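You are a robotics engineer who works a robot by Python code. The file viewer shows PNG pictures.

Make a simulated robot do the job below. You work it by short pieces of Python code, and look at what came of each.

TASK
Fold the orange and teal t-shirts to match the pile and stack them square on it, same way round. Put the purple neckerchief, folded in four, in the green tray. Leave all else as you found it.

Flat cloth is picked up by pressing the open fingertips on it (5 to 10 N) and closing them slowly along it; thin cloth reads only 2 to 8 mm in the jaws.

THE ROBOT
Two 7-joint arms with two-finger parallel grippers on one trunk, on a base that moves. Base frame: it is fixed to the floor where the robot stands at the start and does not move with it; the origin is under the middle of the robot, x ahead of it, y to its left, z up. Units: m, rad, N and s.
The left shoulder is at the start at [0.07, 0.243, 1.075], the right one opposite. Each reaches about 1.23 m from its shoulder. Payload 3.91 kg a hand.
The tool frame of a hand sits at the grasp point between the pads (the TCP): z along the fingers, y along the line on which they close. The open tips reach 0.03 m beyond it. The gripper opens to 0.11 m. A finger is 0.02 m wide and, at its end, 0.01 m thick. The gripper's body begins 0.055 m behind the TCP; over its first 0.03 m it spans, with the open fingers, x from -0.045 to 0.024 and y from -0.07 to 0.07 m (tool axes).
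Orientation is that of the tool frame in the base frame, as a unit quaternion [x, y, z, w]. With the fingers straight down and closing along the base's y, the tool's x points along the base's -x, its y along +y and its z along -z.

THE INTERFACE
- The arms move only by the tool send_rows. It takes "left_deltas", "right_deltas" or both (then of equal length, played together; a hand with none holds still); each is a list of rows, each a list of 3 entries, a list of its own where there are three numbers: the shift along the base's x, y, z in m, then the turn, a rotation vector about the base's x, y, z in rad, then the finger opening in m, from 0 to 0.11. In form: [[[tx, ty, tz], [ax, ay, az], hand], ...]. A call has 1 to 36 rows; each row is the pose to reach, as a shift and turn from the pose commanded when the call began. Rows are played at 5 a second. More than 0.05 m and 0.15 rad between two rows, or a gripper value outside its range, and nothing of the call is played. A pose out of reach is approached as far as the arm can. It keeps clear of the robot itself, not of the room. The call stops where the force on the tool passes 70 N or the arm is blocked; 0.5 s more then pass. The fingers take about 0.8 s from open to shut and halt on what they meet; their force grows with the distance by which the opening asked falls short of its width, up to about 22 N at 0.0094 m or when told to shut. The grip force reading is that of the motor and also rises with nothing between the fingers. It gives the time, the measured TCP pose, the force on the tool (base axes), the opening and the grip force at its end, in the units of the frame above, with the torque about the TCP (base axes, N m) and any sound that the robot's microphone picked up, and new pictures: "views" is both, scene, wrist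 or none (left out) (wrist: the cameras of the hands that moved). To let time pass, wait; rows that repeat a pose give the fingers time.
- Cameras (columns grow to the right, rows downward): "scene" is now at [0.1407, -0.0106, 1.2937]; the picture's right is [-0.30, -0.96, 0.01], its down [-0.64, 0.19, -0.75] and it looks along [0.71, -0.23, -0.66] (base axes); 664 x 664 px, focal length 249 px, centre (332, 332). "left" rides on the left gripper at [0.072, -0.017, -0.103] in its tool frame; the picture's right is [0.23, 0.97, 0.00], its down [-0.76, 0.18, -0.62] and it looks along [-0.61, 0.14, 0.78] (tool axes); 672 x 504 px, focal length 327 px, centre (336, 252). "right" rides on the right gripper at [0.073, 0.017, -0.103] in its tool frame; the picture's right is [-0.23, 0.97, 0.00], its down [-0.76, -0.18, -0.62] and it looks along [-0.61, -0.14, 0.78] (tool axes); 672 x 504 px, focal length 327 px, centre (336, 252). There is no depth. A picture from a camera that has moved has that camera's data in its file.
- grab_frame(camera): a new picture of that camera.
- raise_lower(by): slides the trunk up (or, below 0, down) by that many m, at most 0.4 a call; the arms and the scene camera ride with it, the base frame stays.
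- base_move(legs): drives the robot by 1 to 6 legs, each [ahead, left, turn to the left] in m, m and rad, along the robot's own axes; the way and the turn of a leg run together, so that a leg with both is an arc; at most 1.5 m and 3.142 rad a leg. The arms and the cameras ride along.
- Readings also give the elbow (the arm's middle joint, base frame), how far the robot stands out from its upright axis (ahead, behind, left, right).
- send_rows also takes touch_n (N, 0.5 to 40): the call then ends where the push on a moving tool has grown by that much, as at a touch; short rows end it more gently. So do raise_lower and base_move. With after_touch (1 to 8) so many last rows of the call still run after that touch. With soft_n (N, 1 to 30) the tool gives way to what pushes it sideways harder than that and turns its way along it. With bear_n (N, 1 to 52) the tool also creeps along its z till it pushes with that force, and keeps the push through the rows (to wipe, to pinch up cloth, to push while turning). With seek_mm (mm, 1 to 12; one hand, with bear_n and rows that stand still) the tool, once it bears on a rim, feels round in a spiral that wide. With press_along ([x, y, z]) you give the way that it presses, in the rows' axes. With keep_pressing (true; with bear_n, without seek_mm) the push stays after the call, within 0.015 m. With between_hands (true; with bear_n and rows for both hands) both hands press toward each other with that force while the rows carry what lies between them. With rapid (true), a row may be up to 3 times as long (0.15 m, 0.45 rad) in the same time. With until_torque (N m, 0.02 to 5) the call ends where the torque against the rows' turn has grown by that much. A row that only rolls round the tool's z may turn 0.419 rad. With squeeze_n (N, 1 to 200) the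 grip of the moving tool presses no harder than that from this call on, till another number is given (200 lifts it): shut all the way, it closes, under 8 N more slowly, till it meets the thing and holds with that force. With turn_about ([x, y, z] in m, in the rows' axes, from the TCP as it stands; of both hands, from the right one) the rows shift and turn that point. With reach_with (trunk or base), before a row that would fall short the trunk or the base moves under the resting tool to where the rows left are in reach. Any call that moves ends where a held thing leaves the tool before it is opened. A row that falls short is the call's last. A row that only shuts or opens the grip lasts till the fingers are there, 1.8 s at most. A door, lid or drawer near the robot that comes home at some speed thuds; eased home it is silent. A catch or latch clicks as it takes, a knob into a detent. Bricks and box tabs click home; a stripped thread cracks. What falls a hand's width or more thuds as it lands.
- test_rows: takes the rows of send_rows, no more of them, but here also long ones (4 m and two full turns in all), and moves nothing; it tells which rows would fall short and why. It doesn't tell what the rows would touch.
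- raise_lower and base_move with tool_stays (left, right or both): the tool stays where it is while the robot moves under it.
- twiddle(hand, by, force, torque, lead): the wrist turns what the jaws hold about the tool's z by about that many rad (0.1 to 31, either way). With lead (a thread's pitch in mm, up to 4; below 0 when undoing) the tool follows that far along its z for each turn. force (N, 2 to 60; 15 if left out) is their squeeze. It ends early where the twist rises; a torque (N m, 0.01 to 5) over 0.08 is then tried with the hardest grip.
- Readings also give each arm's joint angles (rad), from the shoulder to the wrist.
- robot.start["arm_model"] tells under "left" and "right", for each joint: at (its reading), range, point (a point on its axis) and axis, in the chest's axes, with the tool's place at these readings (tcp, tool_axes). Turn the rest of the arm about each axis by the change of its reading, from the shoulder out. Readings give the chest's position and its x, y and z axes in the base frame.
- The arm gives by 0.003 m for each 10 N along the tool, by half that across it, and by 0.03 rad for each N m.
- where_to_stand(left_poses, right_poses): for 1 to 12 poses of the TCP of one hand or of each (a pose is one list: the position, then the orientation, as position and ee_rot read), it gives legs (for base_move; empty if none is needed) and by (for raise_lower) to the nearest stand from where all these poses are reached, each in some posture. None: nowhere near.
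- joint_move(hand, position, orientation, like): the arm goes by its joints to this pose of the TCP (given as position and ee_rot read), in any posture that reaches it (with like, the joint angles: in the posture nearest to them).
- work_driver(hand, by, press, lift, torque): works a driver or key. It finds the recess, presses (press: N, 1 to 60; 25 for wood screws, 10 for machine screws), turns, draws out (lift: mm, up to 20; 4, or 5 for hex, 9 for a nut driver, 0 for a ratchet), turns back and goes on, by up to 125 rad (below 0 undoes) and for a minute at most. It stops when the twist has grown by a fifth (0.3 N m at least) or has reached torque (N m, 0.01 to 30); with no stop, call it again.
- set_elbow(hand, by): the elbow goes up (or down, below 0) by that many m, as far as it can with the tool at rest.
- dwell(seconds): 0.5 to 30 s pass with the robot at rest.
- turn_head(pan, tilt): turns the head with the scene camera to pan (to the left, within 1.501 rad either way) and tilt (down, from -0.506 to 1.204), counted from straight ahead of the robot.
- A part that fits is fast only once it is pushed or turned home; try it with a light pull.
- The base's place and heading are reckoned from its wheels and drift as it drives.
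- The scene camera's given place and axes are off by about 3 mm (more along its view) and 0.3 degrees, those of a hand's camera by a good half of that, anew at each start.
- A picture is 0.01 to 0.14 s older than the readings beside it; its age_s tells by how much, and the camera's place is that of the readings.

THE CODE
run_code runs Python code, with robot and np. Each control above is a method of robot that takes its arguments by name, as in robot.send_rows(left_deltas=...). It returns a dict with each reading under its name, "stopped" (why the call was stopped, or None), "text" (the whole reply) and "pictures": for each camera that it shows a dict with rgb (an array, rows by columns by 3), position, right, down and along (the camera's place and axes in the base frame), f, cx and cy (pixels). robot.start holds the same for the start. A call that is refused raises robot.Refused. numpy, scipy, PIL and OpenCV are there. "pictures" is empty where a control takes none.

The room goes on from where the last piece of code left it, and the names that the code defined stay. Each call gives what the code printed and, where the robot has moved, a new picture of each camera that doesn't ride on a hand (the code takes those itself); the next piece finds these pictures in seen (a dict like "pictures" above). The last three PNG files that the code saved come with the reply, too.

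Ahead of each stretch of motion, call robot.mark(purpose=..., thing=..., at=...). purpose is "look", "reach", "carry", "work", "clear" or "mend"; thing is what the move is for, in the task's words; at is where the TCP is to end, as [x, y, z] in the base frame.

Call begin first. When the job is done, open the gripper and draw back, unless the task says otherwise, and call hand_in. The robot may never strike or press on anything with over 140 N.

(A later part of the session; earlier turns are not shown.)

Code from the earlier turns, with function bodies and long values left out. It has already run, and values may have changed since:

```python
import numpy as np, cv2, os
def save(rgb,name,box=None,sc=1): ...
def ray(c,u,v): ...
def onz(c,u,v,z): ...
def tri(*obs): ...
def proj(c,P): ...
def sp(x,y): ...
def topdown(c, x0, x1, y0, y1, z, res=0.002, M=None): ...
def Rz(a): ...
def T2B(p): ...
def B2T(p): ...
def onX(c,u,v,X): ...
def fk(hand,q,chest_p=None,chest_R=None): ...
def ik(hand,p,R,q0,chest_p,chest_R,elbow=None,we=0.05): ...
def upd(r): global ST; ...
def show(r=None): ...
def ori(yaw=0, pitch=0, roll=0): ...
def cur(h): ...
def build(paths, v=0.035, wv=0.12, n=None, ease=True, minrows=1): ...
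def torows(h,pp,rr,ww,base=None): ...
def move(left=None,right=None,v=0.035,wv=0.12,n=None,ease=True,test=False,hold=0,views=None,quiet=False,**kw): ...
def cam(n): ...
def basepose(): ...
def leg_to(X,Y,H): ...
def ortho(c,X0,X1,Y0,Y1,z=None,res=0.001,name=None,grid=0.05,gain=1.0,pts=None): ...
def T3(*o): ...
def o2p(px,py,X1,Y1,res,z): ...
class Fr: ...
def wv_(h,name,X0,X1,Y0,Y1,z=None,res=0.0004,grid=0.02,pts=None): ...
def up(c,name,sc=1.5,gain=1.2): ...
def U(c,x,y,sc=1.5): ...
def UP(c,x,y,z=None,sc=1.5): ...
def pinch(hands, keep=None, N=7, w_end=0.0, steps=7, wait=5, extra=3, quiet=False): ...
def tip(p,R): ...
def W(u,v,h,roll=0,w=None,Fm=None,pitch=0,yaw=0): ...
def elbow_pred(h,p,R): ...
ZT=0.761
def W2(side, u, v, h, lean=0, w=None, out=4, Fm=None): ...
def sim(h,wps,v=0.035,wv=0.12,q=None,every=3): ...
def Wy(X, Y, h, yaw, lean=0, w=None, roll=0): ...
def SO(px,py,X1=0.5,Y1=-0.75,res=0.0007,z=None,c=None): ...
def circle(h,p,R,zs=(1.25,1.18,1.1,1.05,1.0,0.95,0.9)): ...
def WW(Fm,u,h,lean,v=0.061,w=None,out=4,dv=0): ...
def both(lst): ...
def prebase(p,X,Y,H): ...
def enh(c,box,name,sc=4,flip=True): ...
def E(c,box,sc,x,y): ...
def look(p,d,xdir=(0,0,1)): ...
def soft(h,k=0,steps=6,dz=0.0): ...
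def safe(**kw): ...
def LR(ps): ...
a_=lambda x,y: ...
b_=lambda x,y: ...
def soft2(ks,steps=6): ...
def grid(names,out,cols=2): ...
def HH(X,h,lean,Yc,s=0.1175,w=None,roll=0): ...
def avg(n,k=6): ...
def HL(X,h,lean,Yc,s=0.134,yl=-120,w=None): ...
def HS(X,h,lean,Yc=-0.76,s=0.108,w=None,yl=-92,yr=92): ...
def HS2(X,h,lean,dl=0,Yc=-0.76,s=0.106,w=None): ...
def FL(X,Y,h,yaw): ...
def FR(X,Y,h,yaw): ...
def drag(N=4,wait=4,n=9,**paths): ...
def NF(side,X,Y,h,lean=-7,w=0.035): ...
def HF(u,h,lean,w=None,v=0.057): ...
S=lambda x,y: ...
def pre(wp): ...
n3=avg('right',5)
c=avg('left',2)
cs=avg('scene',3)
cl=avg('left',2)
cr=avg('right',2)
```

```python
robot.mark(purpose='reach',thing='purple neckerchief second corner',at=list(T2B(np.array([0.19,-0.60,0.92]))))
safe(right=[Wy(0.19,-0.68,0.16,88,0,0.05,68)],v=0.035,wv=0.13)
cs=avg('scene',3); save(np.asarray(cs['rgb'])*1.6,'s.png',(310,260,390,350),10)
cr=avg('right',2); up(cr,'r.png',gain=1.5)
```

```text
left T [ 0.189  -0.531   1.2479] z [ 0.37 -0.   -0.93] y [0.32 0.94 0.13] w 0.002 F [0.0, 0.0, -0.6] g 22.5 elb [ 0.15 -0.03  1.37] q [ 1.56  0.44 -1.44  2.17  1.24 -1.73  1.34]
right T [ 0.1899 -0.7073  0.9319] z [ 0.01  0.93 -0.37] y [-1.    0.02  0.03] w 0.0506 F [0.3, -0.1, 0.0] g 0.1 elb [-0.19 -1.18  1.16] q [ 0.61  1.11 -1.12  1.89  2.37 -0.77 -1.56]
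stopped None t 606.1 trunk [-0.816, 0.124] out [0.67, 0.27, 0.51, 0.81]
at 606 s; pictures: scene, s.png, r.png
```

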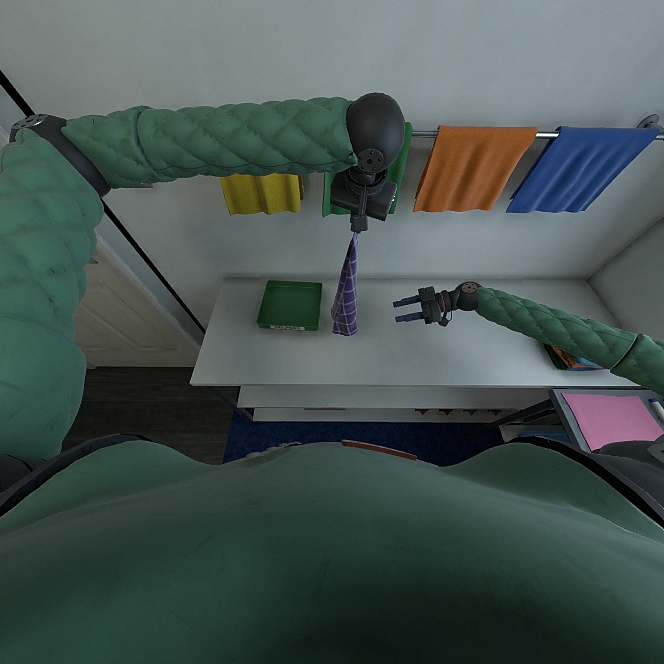

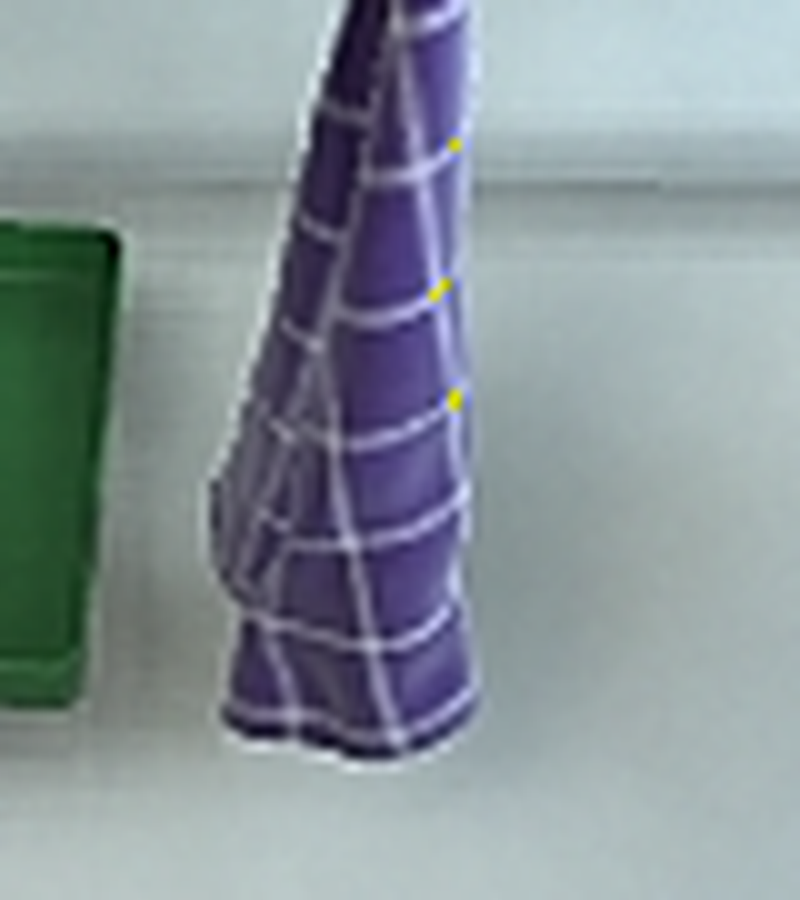

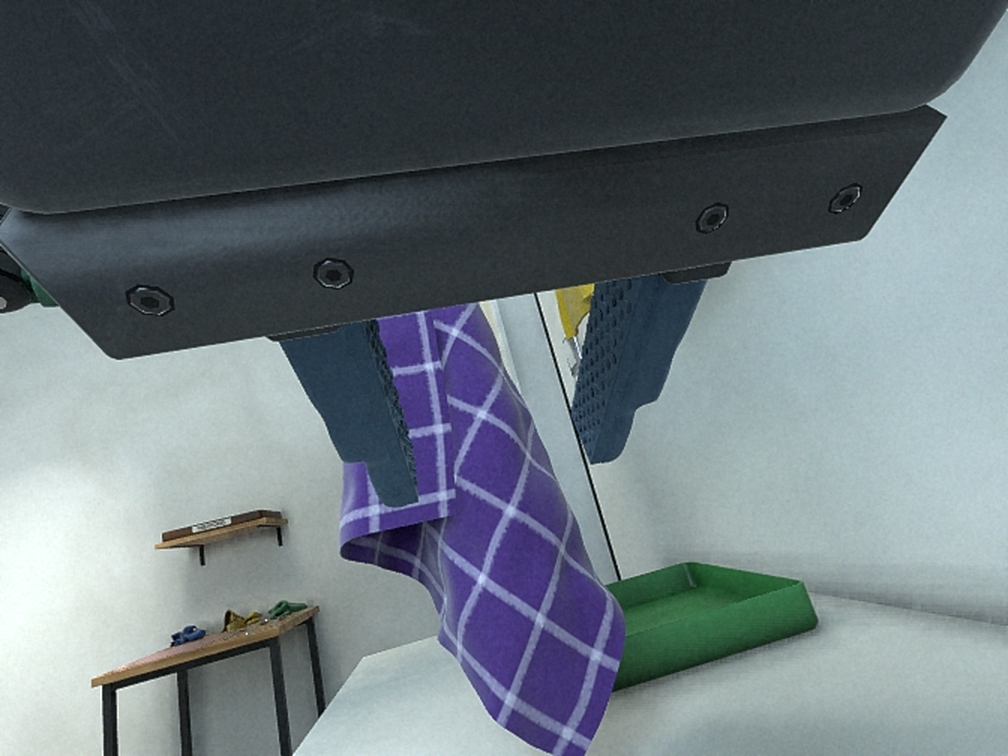

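```python
cs=avg('scene',3); cr=avg('right',3); r1=cr
save(np.clip(np.asarray(cr['rgb'])[::-1,::-1]*1.8,0,255),'r.png',(200,195,440,504),3.4); enh(cs,(315,270,375,345),'s.png',13,flip=False)
S=lambda x,y:(cs,310+x/10,260+y/10)
print(T3(S(472,697),U(cr,375,510)),T3(S(398,742),U(cr,345,520)),T3(S(472,697),U(cr,443,495)))
def onY(c,u,v,Y):
    o,d=ray(c,u,v); o2=B2T(o); d2=B2T(o+d)-o2; return o2+d2*(Y-o2[1])/d2[1]
for Y in(-0.56,-0.54,-0.52,-0.50): print(Y,[onY(*U(cr,*p),Y).round(4) for p in[(455,512),(443,495),(375,510),(438,430),(510,512),(483,580)]])
```

```text
(array([ 0.1299, -0.5522,  0.9225]), 0.0046) (array([ 0.1109, -0.5282,  0.9238]), 0.0029) (array([ 0.1541, -0.5556,  0.913 ]), 0.0198)
-0.56 [array([ 0.1749, -0.56  ,  0.9135]), array([ 0.1706, -0.56  ,  0.9236]), array([ 0.1348, -0.56  ,  0.9243]), array([ 0.1751, -0.56  ,  0.9586]), array([ 0.2034, -0.56  ,  0.9066]), array([ 0.1817, -0.56  ,  0.8773])]
-0.54 [array([ 0.1754, -0.54  ,  0.9142]), array([ 0.1707, -0.54  ,  0.9251]), array([ 0.1323, -0.54  ,  0.9258]), array([ 0.1756, -0.54  ,  0.9627]), array([ 0.206 , -0.54  ,  0.9068]), array([ 0.1826, -0.54  ,  0.8754])]
-0.52 [array([ 0.1758, -0.52  ,  0.915 ]), array([ 0.1708, -0.52  ,  0.9266]), array([ 0.1297, -0.52  ,  0.9274]), array([ 0.176 , -0.52  ,  0.9668]), array([ 0.2085, -0.52  ,  0.907 ]), array([ 0.1835, -0.52  ,  0.8734])]
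-0.5 [array([ 0.1762, -0.5   ,  0.9158]), array([ 0.1709, -0.5   ,  0.9281]), array([ 0.1272, -0.5   ,  0.929 ]), array([ 0.1764, -0.5   ,  0.9709]), array([ 0.211 , -0.5   ,  0.9073]), array([ 0.1845, -0.5   ,  0.8715])]
at 606 s; pictures: r.png, s.png
```

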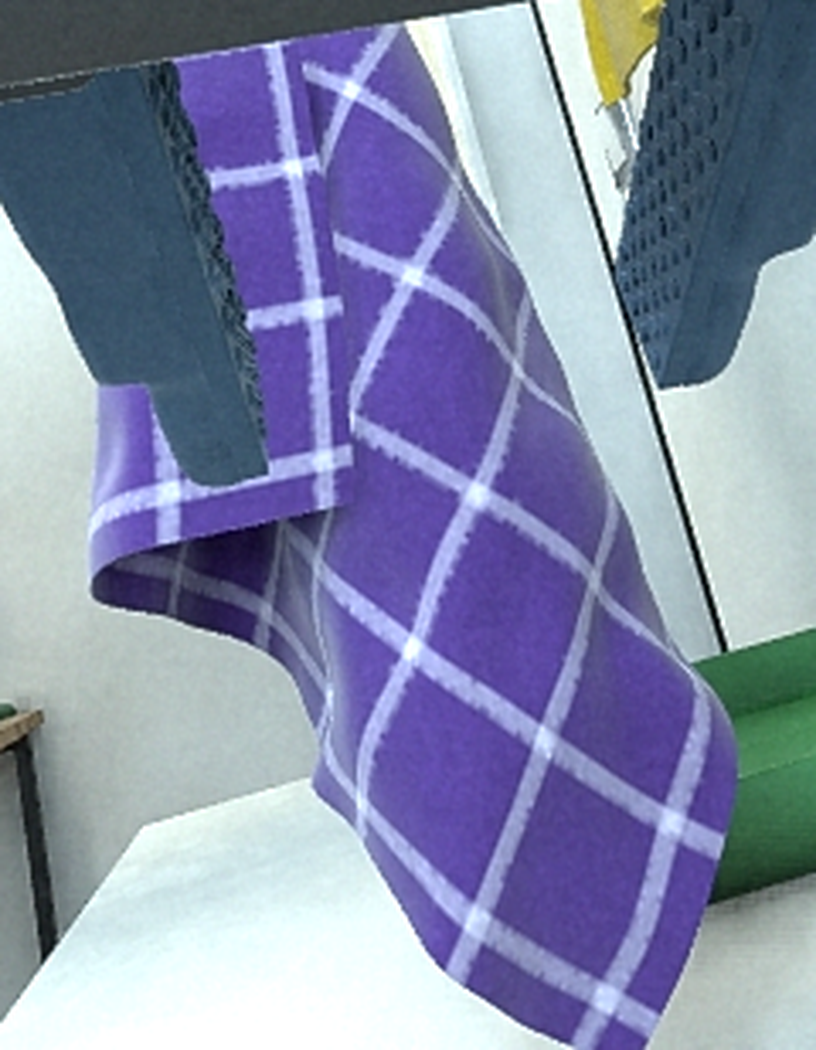

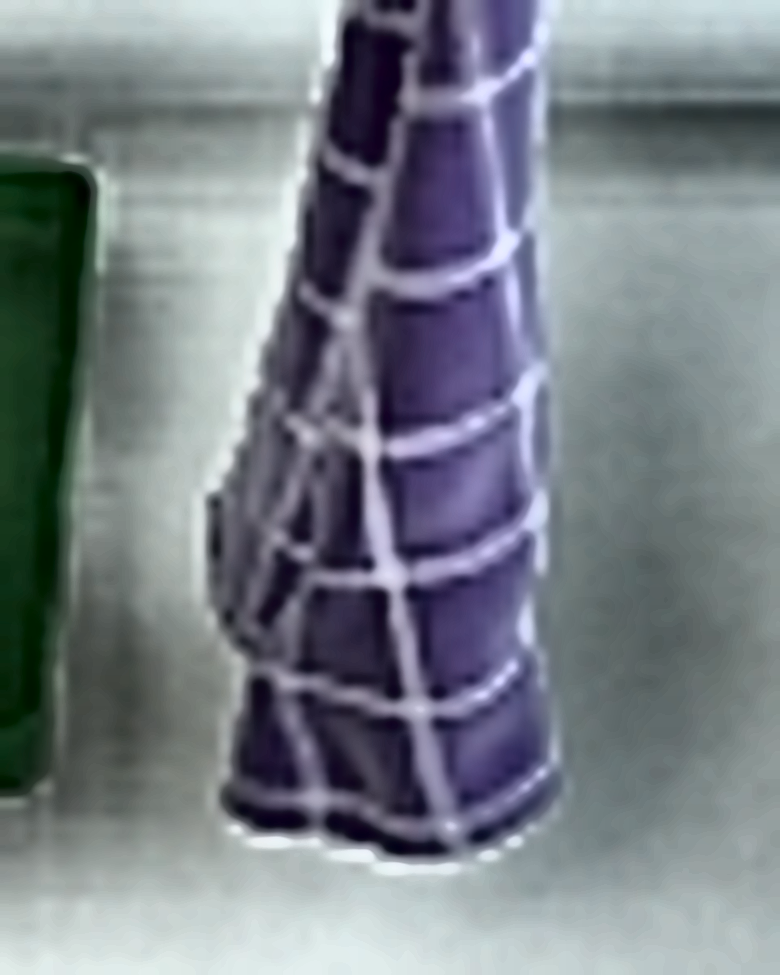

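```python
for yaw in(0,180):
  for roll in(120,130):
    path=[Wy(0.17,-0.66,0.15,45 if yaw==0 else 135,0,0.04,95),Wy(0.155,-0.60,0.14,yaw,0,0.035,roll),Wy(0.155,-0.545,0.175,yaw,0,0.035,roll)]
    print(yaw,roll); move(right=path,test=True); sim('right',path,every=50)
```

```text
0 120
20 every row is in reach
0 [ 0.19 -0.71  0.93] q [ 0.62  1.09 -1.13  1.87  2.39 -0.79 -1.52] e 0.0 elb [-0.18 -1.19  1.14]
19 [ 0.16 -0.57  0.92] q [ 0.18  0.62 -0.72  1.69  2.84 -1.1  -0.49] e 0.0 elb [-0.25 -1.02  0.92]
0 130
20 every row is in reach
0 [ 0.19 -0.71  0.93] q [ 0.62  1.09 -1.13  1.87  2.39 -0.79 -1.52] e 0.0 elb [-0.18 -1.19  1.14]
19 [ 0.16 -0.57  0.92] q [ 0.11  0.49 -0.6   1.63  2.84 -1.24 -0.46] e 0.0 elb [-0.27 -0.96  0.89]
180 120
20 every row is in reach
0 [ 0.19 -0.71  0.93] q [ 0.6   1.09 -1.1   1.88  2.37 -0.76 -1.62] e 0.0 elb [-0.19 -1.19  1.14]
19 [ 0.16 -0.57  0.92] q [-0.03 -0.2   0.22  1.69  1.92 -1.76 -2.97] e 0.0 elb [-0.33 -0.62  0.84]
180 130
21 right hand would fall short: row 19, 20, 21 (row 19: the arm would meet the robot's body; short by 0.018 m and 0.017 rad; another posture of the arm reaches the last pose; with reach_with the robot looks for a place from which the rows are in reach)
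0 [ 0.19 -0.71  0.93] q [ 0.6   1.09 -1.1   1.88  2.37 -0.76 -1.62] e 0.0 elb [-0.19 -1.19  1.14]
20 [ 0.16 -0.57  0.92] q [-0.02 -0.27  0.27  1.63  2.02 -1.81 -2.98] e 0.0 elb [-0.33 -0.59  0.85]
at 606 s; pictures: scene
```

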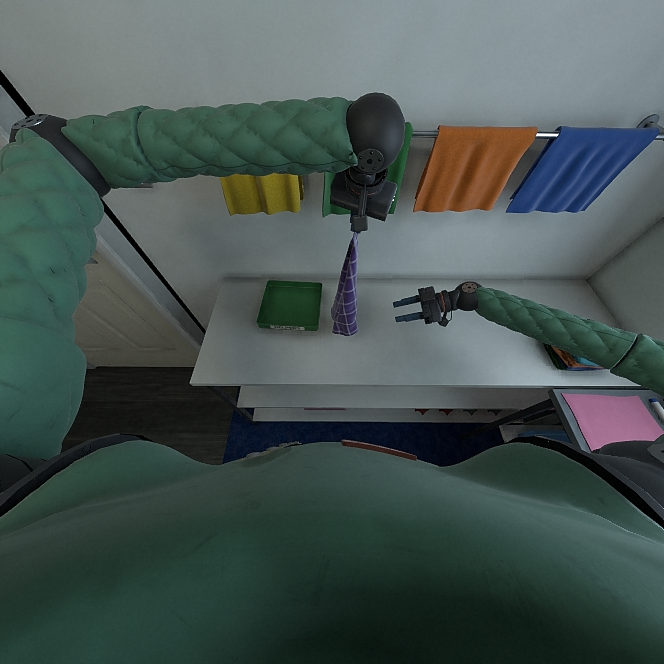

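```python
upd(robot.raise_lower(by=0.115)); show()
path=[Wy(0.17,-0.655,0.265,45,0,0.04,95),Wy(0.155,-0.605,0.25,0,0,0.032,127)]
safe(right=path,v=0.03,wv=0.13)
robot.dwell(seconds=0.6)
cs=avg('scene',3); save(np.clip(np.asarray(cs['rgb'])*1.6,0,255),'s.png',(310,260,410,360),9)
cr=avg('right',3); r2=cr; up(cr,'r.png',gain=1.5)
```

```text
left T [ 0.1903 -0.5312  1.3617] z [ 0.37 -0.   -0.93] y [0.32 0.94 0.13] w 0.002 F [0.0, 0.2, -0.5] g 21.7 elb [ 0.15 -0.03  1.48] q [ 1.56  0.44 -1.44  2.17  1.24 -1.73  1.34]
right T [ 0.1907 -0.7076  1.0463] z [ 0.01  0.93 -0.37] y [-1.    0.02  0.03] w 0.0506 F [0.5, 0.0, 0.1] g 0.1 elb [-0.19 -1.18  1.28] q [ 0.62  1.11 -1.13  1.88  2.37 -0.77 -1.57]
stopped None t 608.1 trunk [-0.931, 0.009] out [0.67, 0.27, 0.51, 0.81]
left T [ 0.1895 -0.5309  1.3628] z [ 0.37 -0.   -0.93] y [0.32 0.94 0.13] w 0.002 F [0.1, 0.0, -0.5] g 22.0 elb [ 0.15 -0.03  1.48] q [ 1.56  0.44 -1.44  2.17  1.24 -1.73  1.34]
right T [ 0.1552 -0.6286  0.9941] z [-0.   0.8  0.6] y [-0.  -0.6  0.8] w 0.0317 F [0.2, -0.4, -0.1] g 0.1 elb [-0.32 -0.93  0.99] q [ 0.01  0.44 -0.38  1.56  2.68 -1.4  -0.34]
stopped None t 612.1 trunk [-0.931, 0.009] out [0.66, 0.27, 0.51, 0.55]
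at 613 s; pictures: scene, s.png, r.png
```

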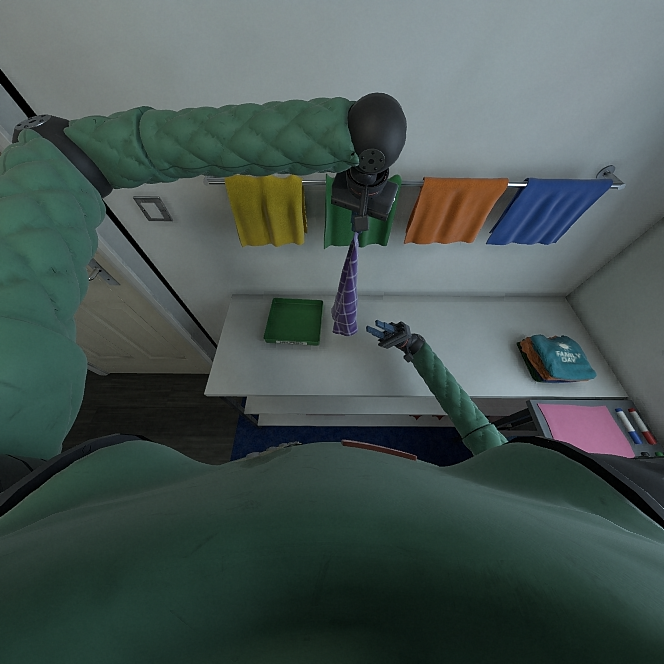

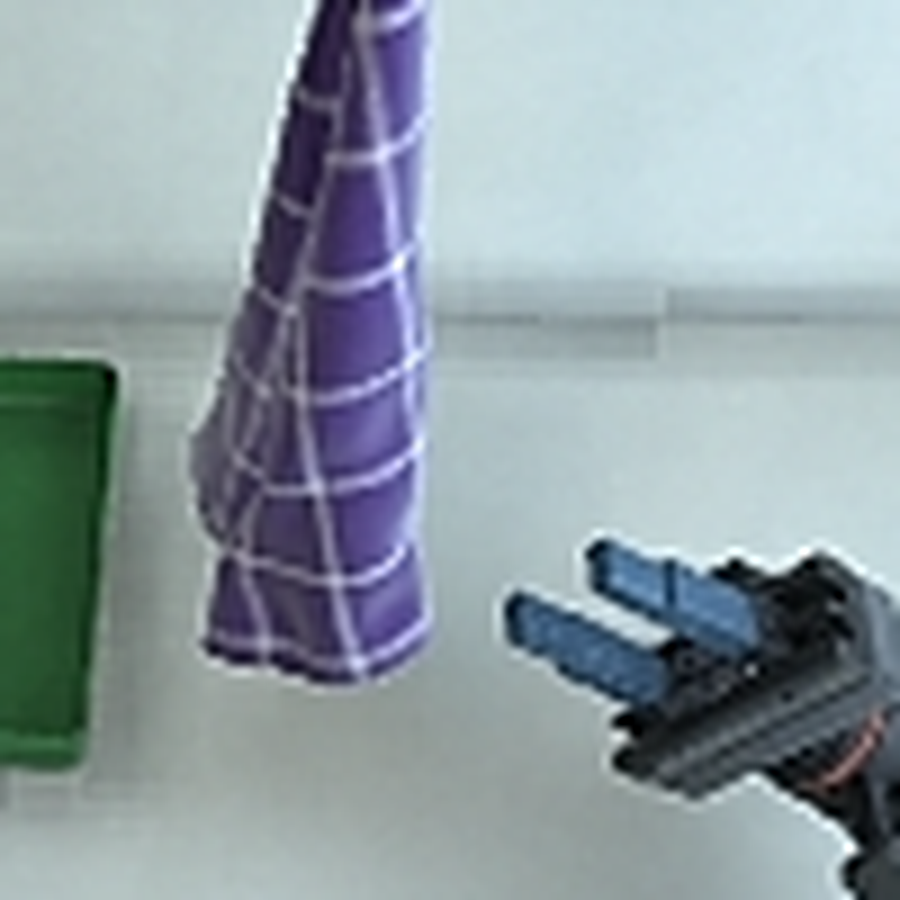

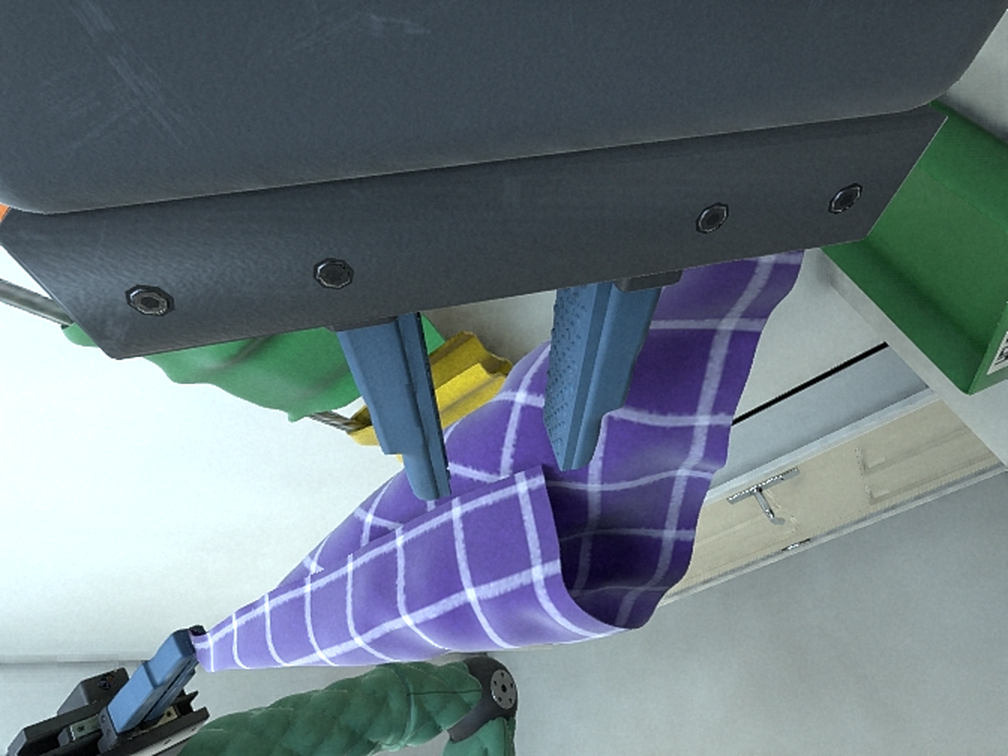

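```python
r1s=dict(r1); r1s['position']=np.array(r1['position'])+T2B(np.array([0.0005,0,0.115]))-T2B(np.zeros(3))
for n,a,b in[('corner',(541,465),(455,512)),('x0',(523,487),(443,495)),('x1',(456,503),(438,430)),('x01',(537,573),(375,510)),('inner',(523,397),(510,512))]: print(n,T3(U(r2,*a),U(r1s,*b)))
S=lambda x,y:(cs,310+x/9,260+y/9)
print(T3(U(r2,537,573),S(427,625)),T3(U(r2,612,628),S(358,668)))
save(np.clip(np.asarray(cr['rgb'])[::-1,::-1]*1.8,0,255),'r.png',(270,230,500,440),4)
```

```text
corner (array([ 0.1765, -0.5499,  1.0279]), 0.0013)
x0 (array([ 0.1717, -0.55  ,  1.0387]), 0.0008)
x1 (array([ 0.1774, -0.5546,  1.0729]), 0.0024)
x01 (array([ 0.1351, -0.5554,  1.0393]), 0.0005)
inner (array([ 0.2043, -0.5609,  1.0209]), 0.0009)
(array([ 0.1317, -0.5547,  1.0358]), 0.0045) (array([ 0.1139, -0.528 ,  1.0289]), 0.0001)
at 613 s; pictures: r.png
```

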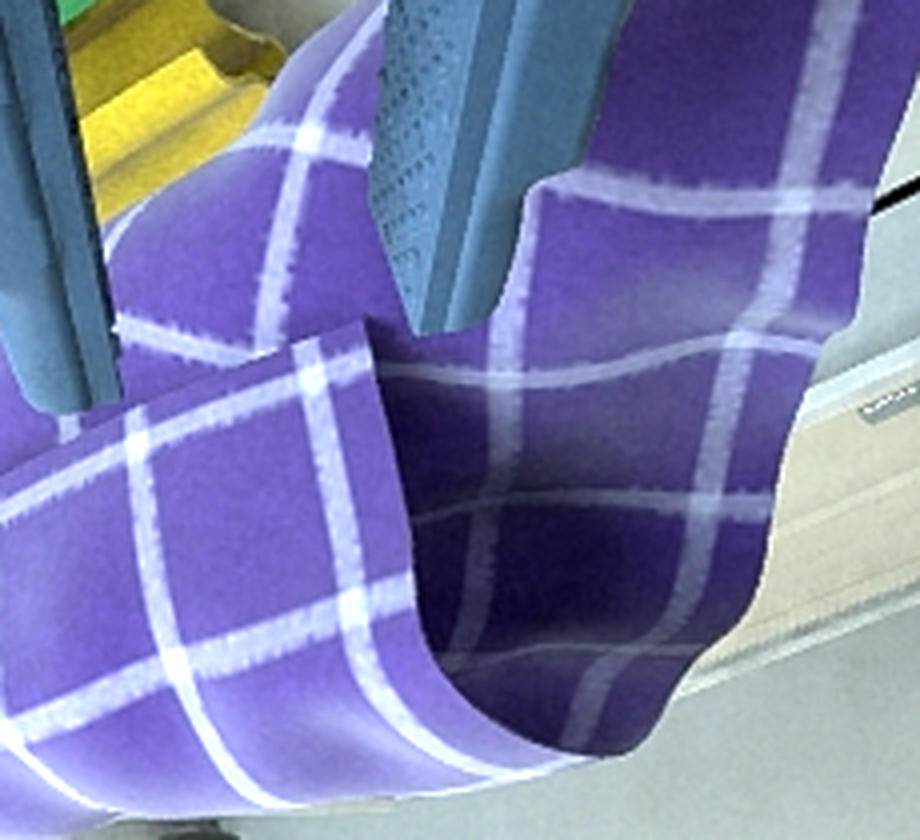

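```python
safe(right=[Wy(0.159,-0.572,1.019-ZT,0,0,0.03,127),Wy(0.159,-0.5435,1.040-ZT,0,0,0.03,127)],v=0.015,quiet=True)
c=avg('right',2); up(c,'e.png',gain=1.5)
soft('right',1,5); show()
c=avg('right',2); up(c,'r.png',gain=1.5)
```

```text
left T [ 0.1896 -0.5308  1.3627] z [ 0.37 -0.   -0.93] y [0.32 0.94 0.13] w 0.002 F [-0.2, -0.3, -0.5] g 22.0 elb [ 0.15 -0.03  1.48] q [ 1.56  0.44 -1.44  2.17  1.24 -1.73  1.34]
right T [ 0.1581 -0.5749  1.0324] z [0.  0.8 0.6] y [-0.  -0.6  0.8] w 0.0018 F [0.6, 0.1, -0.3] g 21.7 elb [-0.33 -0.87  0.97] q [-0.01  0.31 -0.3   1.65  2.54 -1.35 -0.22]
stopped None t 616.0 trunk [-0.931, 0.009] out [0.66, 0.27, 0.51, 0.48]
at 616 s; pictures: scene, e.png, r.png
```

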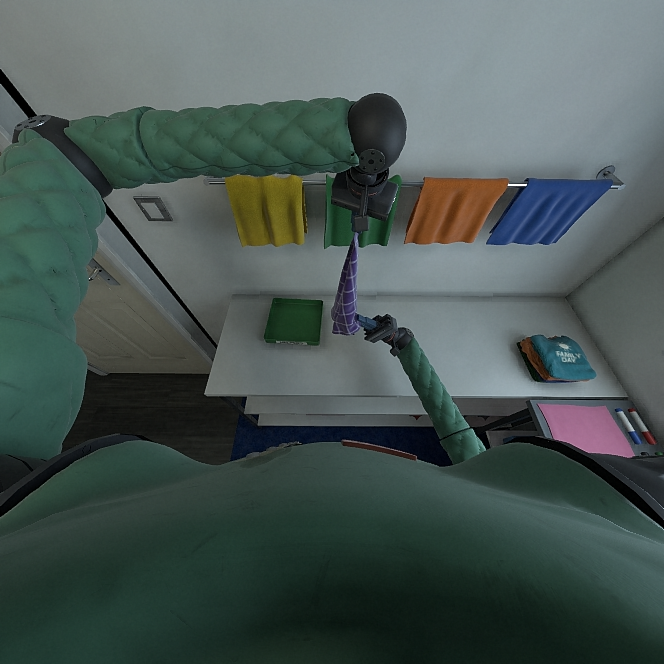

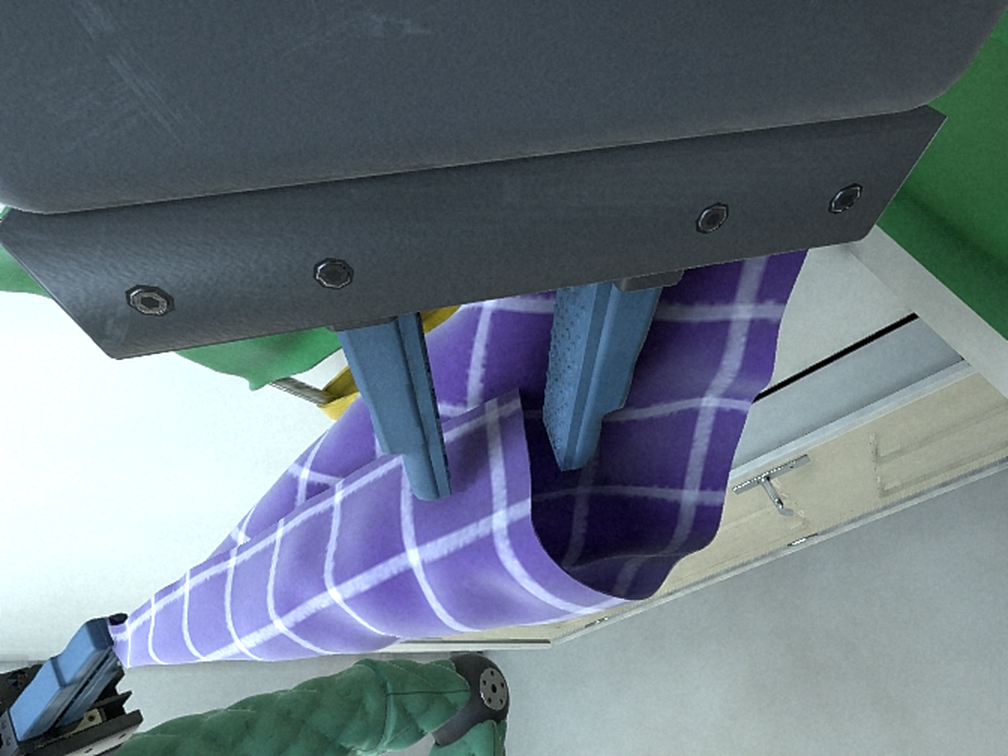

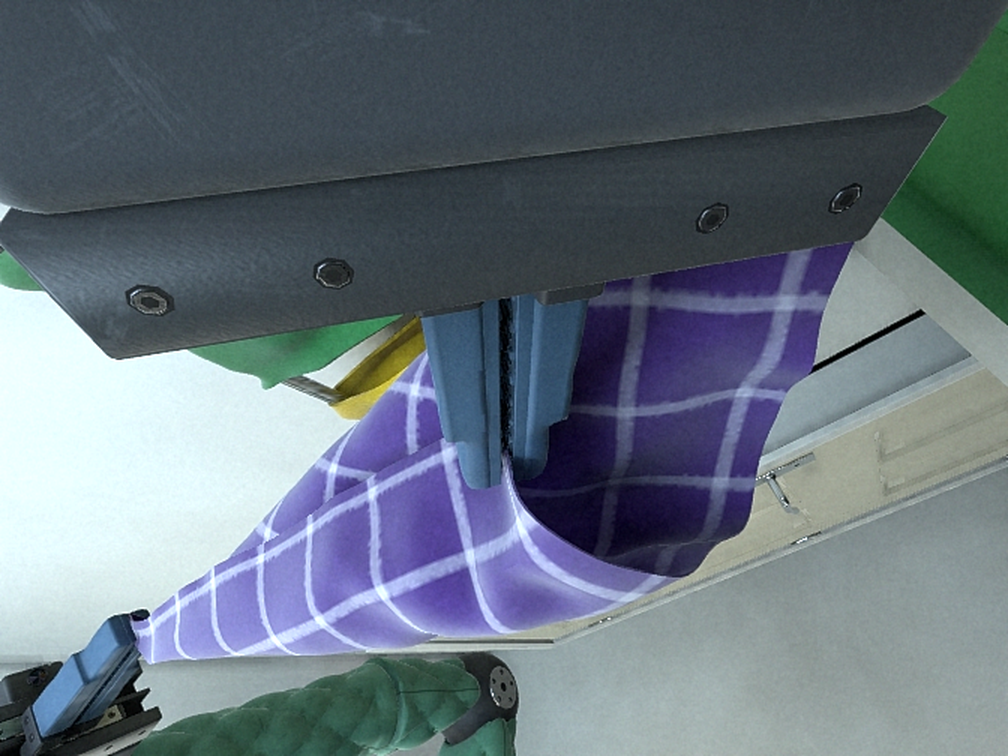

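```python
robot.mark(purpose='carry',thing='purple neckerchief',at=list(T2B(np.array([0.12,-0.70,1.17]))))
def NS(th,X,Yc,zc,d,yl,rl,rr,lean,dx=0):
    a=np.radians(th); s=d/2
    return Wy(X+dx,Yc+s*np.sin(a),zc+s*np.cos(a)-ZT,yl,lean,None,rl),Wy(X-dx,Yc-s*np.sin(a),zc-s*np.cos(a)-ZT,0,lean*th/90,None,rr)
lst=[NS(25,0.175,-0.59,1.185,0.284,-8,-6,105,-19,0.015),NS(50,0.165,-0.645,1.17,0.284,6,-13,80,-15,0.008),NS(72,0.15,-0.68,1.155,0.285,18,-20,58,-11,0.003),NS(90,0.13,-0.70,1.145,0.286,28,-25,38,-8)]
safe(**both(lst),v=0.028,wv=0.11)
robot.dwell(seconds=0.8)
cs=avg('scene',3); save(np.clip(np.asarray(cs['rgb'])*1.5,0,255),'s.png',(310,230,510,400),5)
cl=avg('left',2); cr=avg('right',2); up(cl,'l.png',gain=1.3); up(cr,'r.png',gain=1.3)
```

```text
left T [ 0.126  -0.5432  1.1725] z [ 0.13 -0.42 -0.9 ] y [-0.41  0.8  -0.43] w 0.002 F [0.0, -0.2, 0.0] g 22.0 elb [0.07 0.03 1.26] q [ 1.07  0.57 -1.37  2.24  1.04 -1.32  2.05]
right T [ 0.1277 -0.8623  1.1677] z [ 0.1   0.62 -0.78] y [-0.08  0.79  0.61] w 0.0018 F [0.2, 0.4, -0.1] g 22.1 elb [-0.33 -1.23  1.35] q [-0.04  1.33 -0.18  2.17  1.77 -1.08  0.42]
stopped None t 620.8 trunk [-0.931, 0.009] out [0.6, 0.27, 0.58, 0.86]
at 622 s; pictures: scene, s.png, l.png, r.png
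```

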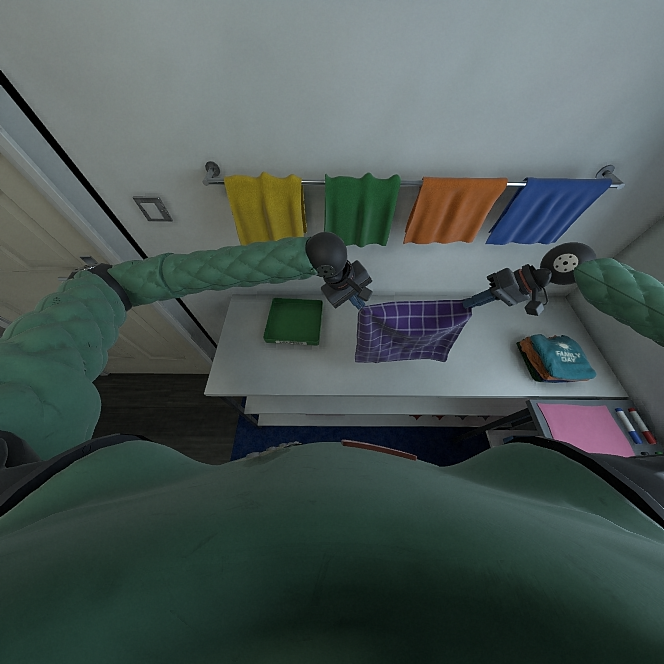

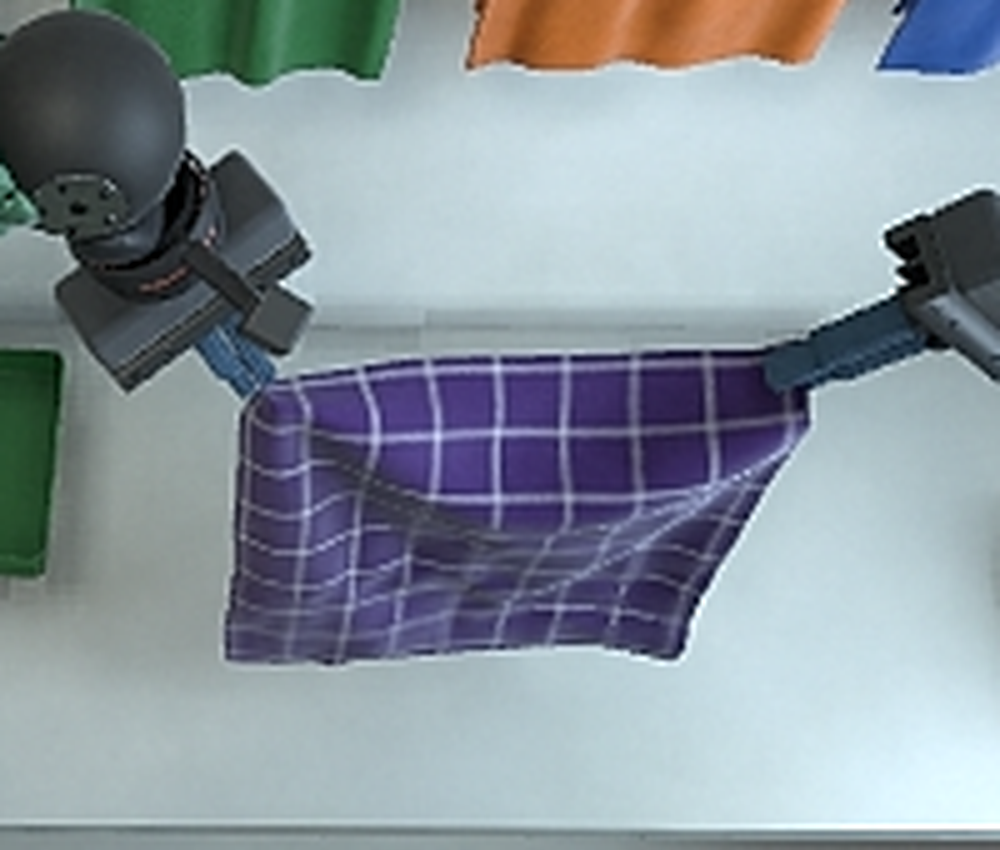

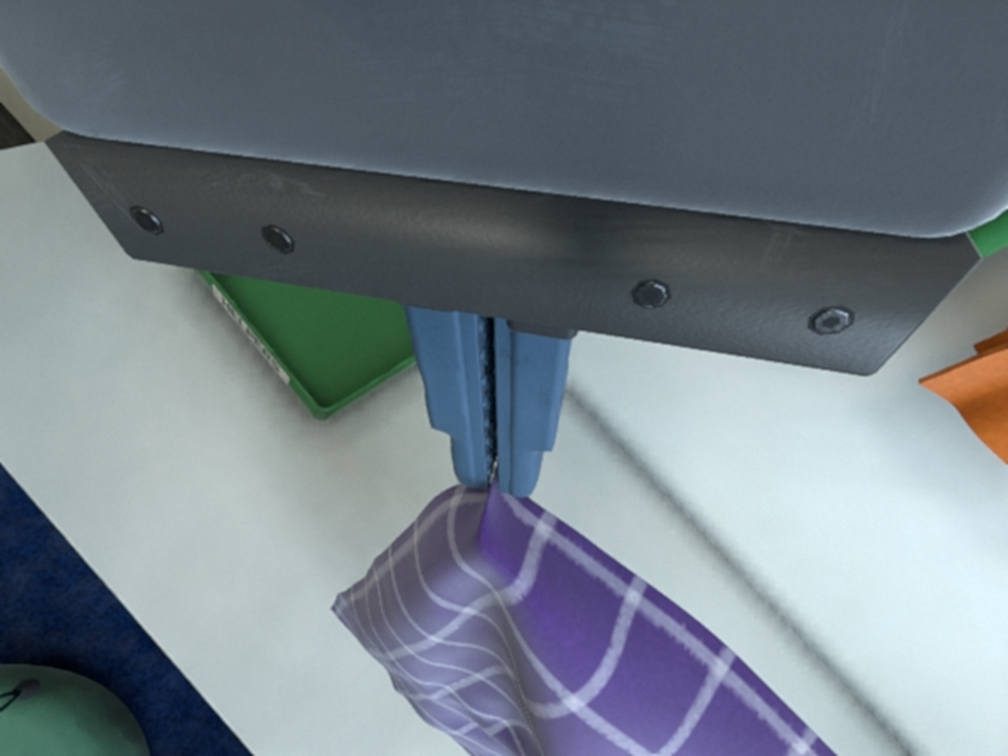

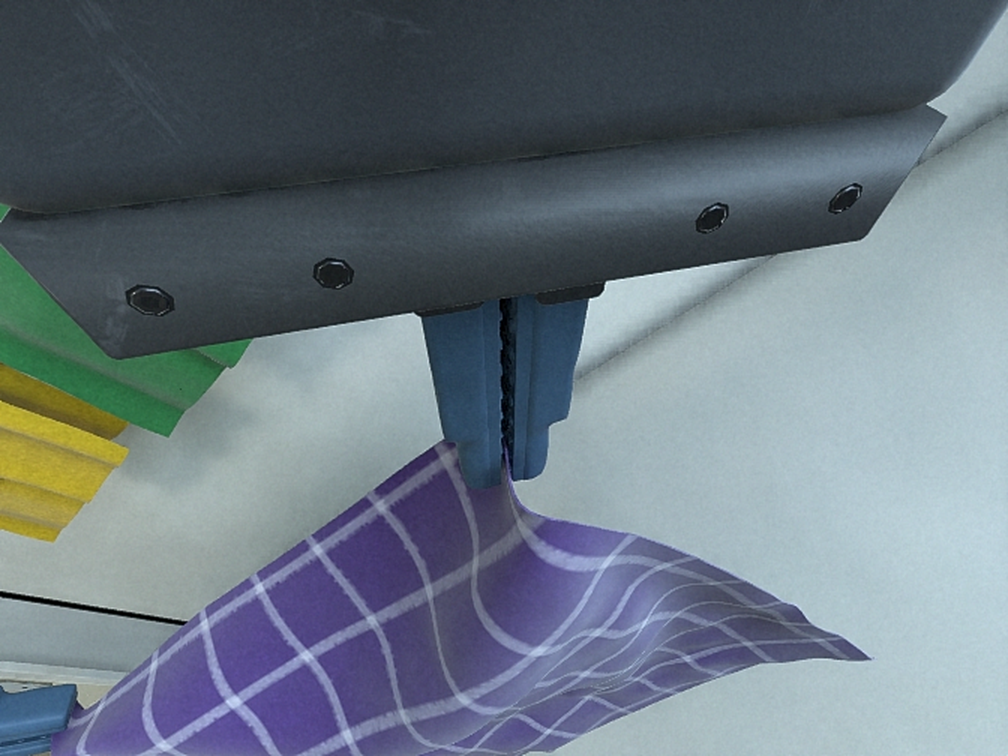

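```python
def NH(X,h,lean,Yc=-0.72,d=0.288,rl=-20,rr=32,yl=28,w=None,dx=0.006): return Wy(X+dx,Yc+d/2,h,yl,lean,w,rl),Wy(X-dx,Yc-d/2,h,0,lean,w,rr)
lst=[NH(0.03,0.36,6,-0.71),NH(-0.04,0.27,12),NH(-0.045,0.15,6),NH(0.0,0.075,-2),NH(0.15,0.04,-10),NH(0.28,0.028,-14),NH(0.385,0.016,-16)]
safe(**both(lst),v=0.028,wv=0.1)
cs=avg('scene',6); ortho(cs,0.0,0.48,-1.0,-0.42,ZT+0.002,0.0006,'o.png',gain=1.4)
cl=avg('left',2); cr=avg('right',2); up(cl,'l.png',gain=1.3); up(cr,'r.png',gain=1.3)
```

```text
left T [ 0.3838 -0.5668  0.8044] z [ 0.26 -0.34 -0.9 ] y [-0.37  0.83 -0.42] w 0.002 F [0.0, 0.0, -0.3] g 21.8 elb [ 0.08 -0.11  1.17] q [ 0.94  0.28 -1.59  1.24  0.94 -0.76  1.57]
right T [ 0.3722 -0.8799  0.8016] z [ 0.23  0.53 -0.82] y [-0.15  0.85  0.51] w 0.0018 F [0.3, -0.3, 0.0] g 22.3 elb [-0.16 -1.04  1.1 ] q [ 0.41  0.68 -0.58  1.22  1.39 -1.03 -0.14]
stopped None t 629.9 trunk [-0.931, 0.009] out [0.84, 0.27, 0.44, 0.67]
at 630 s; pictures: scene, o.png, l.png, r.png
```

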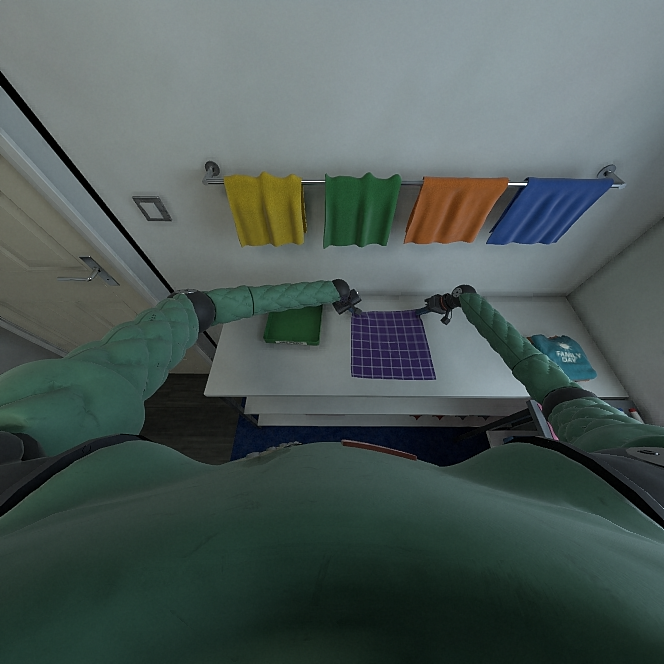

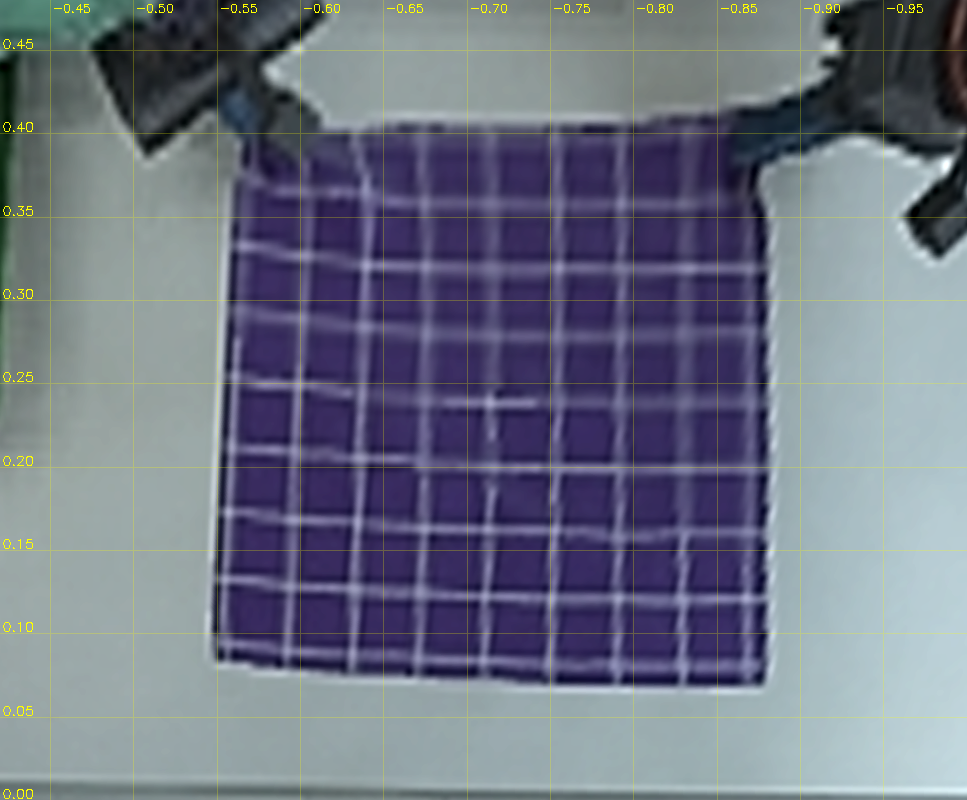

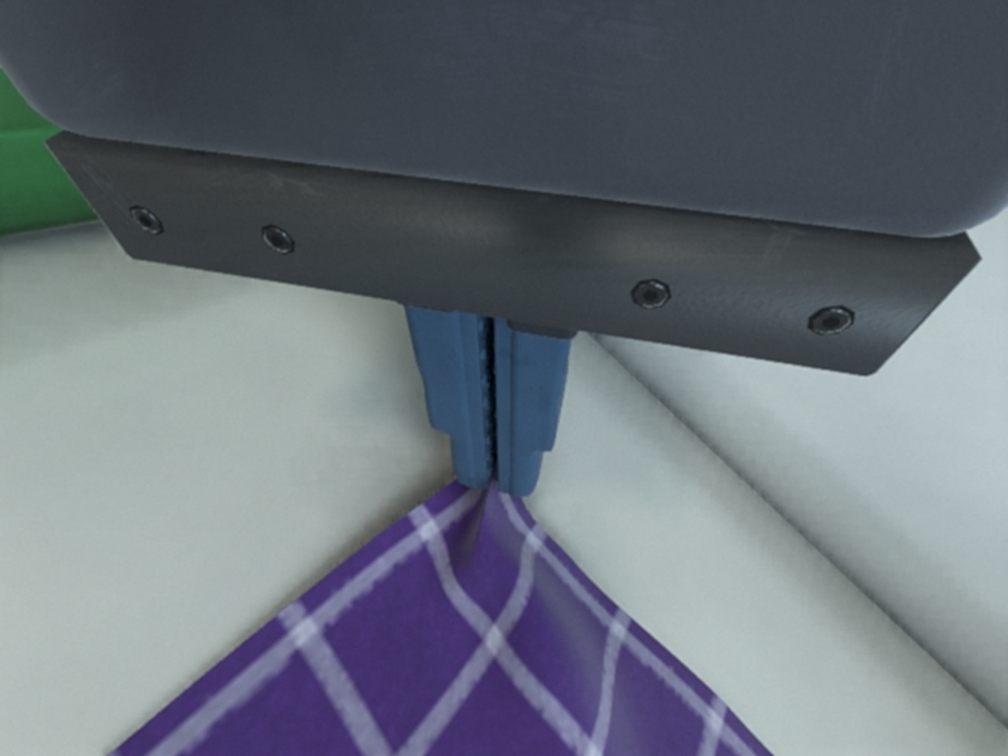

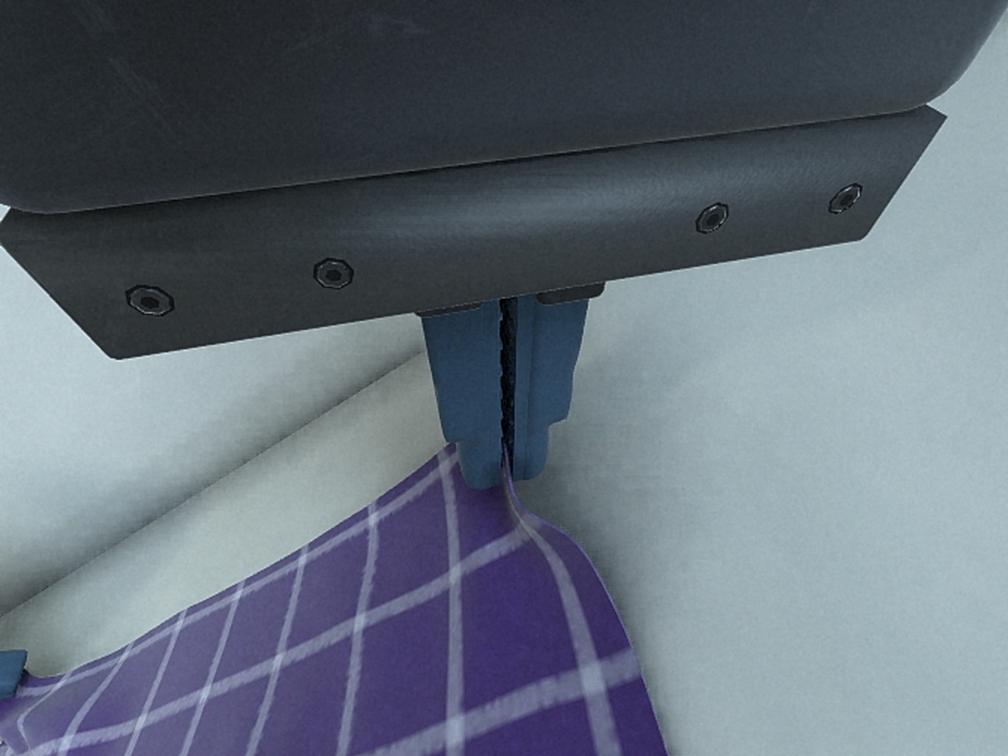

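```python
robot.mark(purpose='work',thing='purple neckerchief first fold',at=list(T2B(np.array([0.09,-0.715,0.80]))))
arc=[NH(X,h,l,Yc,0.289,-14,22,dx=dx) for X,h,l,Yc,dx in[(0.368,0.055,-19,-0.72,0.006),(0.32,0.10,-24,-0.719,0.006),(0.25,0.122,-29,-0.718,0.007),(0.185,0.108,-34,-0.717,0.007),(0.135,0.072,-38,-0.716,0.007),(0.108,0.03,-40,-0.715,0.007)]]
safe(**both(arc),v=0.02,wv=0.08)
cs=avg('scene',6); ortho(cs,0.0,0.35,-1.0,-0.42,ZT+0.002,0.0006,'o.png',gain=1.4)
cl=avg('left',2); cr=avg('right',2); up(cl,'l.png',gain=1.4); up(cr,'r.png',gain=1.4)
```

```text
left T [ 0.0951 -0.5634  0.8137] z [ 0.62 -0.24 -0.74] y [-0.22  0.86 -0.46] w 0.002 F [-0.2, 0.2, -0.1] g 21.8 elb [-0.03 -0.04  1.1 ] q [ 0.71  0.43 -1.76  1.85 -0.12 -1.18  2.26]
right T [ 0.0821 -0.8706  0.8125] z [ 0.59  0.37 -0.71] y [-0.24  0.93  0.29] w 0.0018 F [0.5, 0.0, 0.2] g 22.0 elb [-0.43 -1.15  1.17] q [-0.33  0.96 -0.4   1.9   0.73 -0.38  0.37]
stopped None t 634.9 trunk [-0.931, 0.009] out [0.55, 0.27, 0.51, 0.78]
at 635 s; pictures: scene, o.png, l.png, r.png
```

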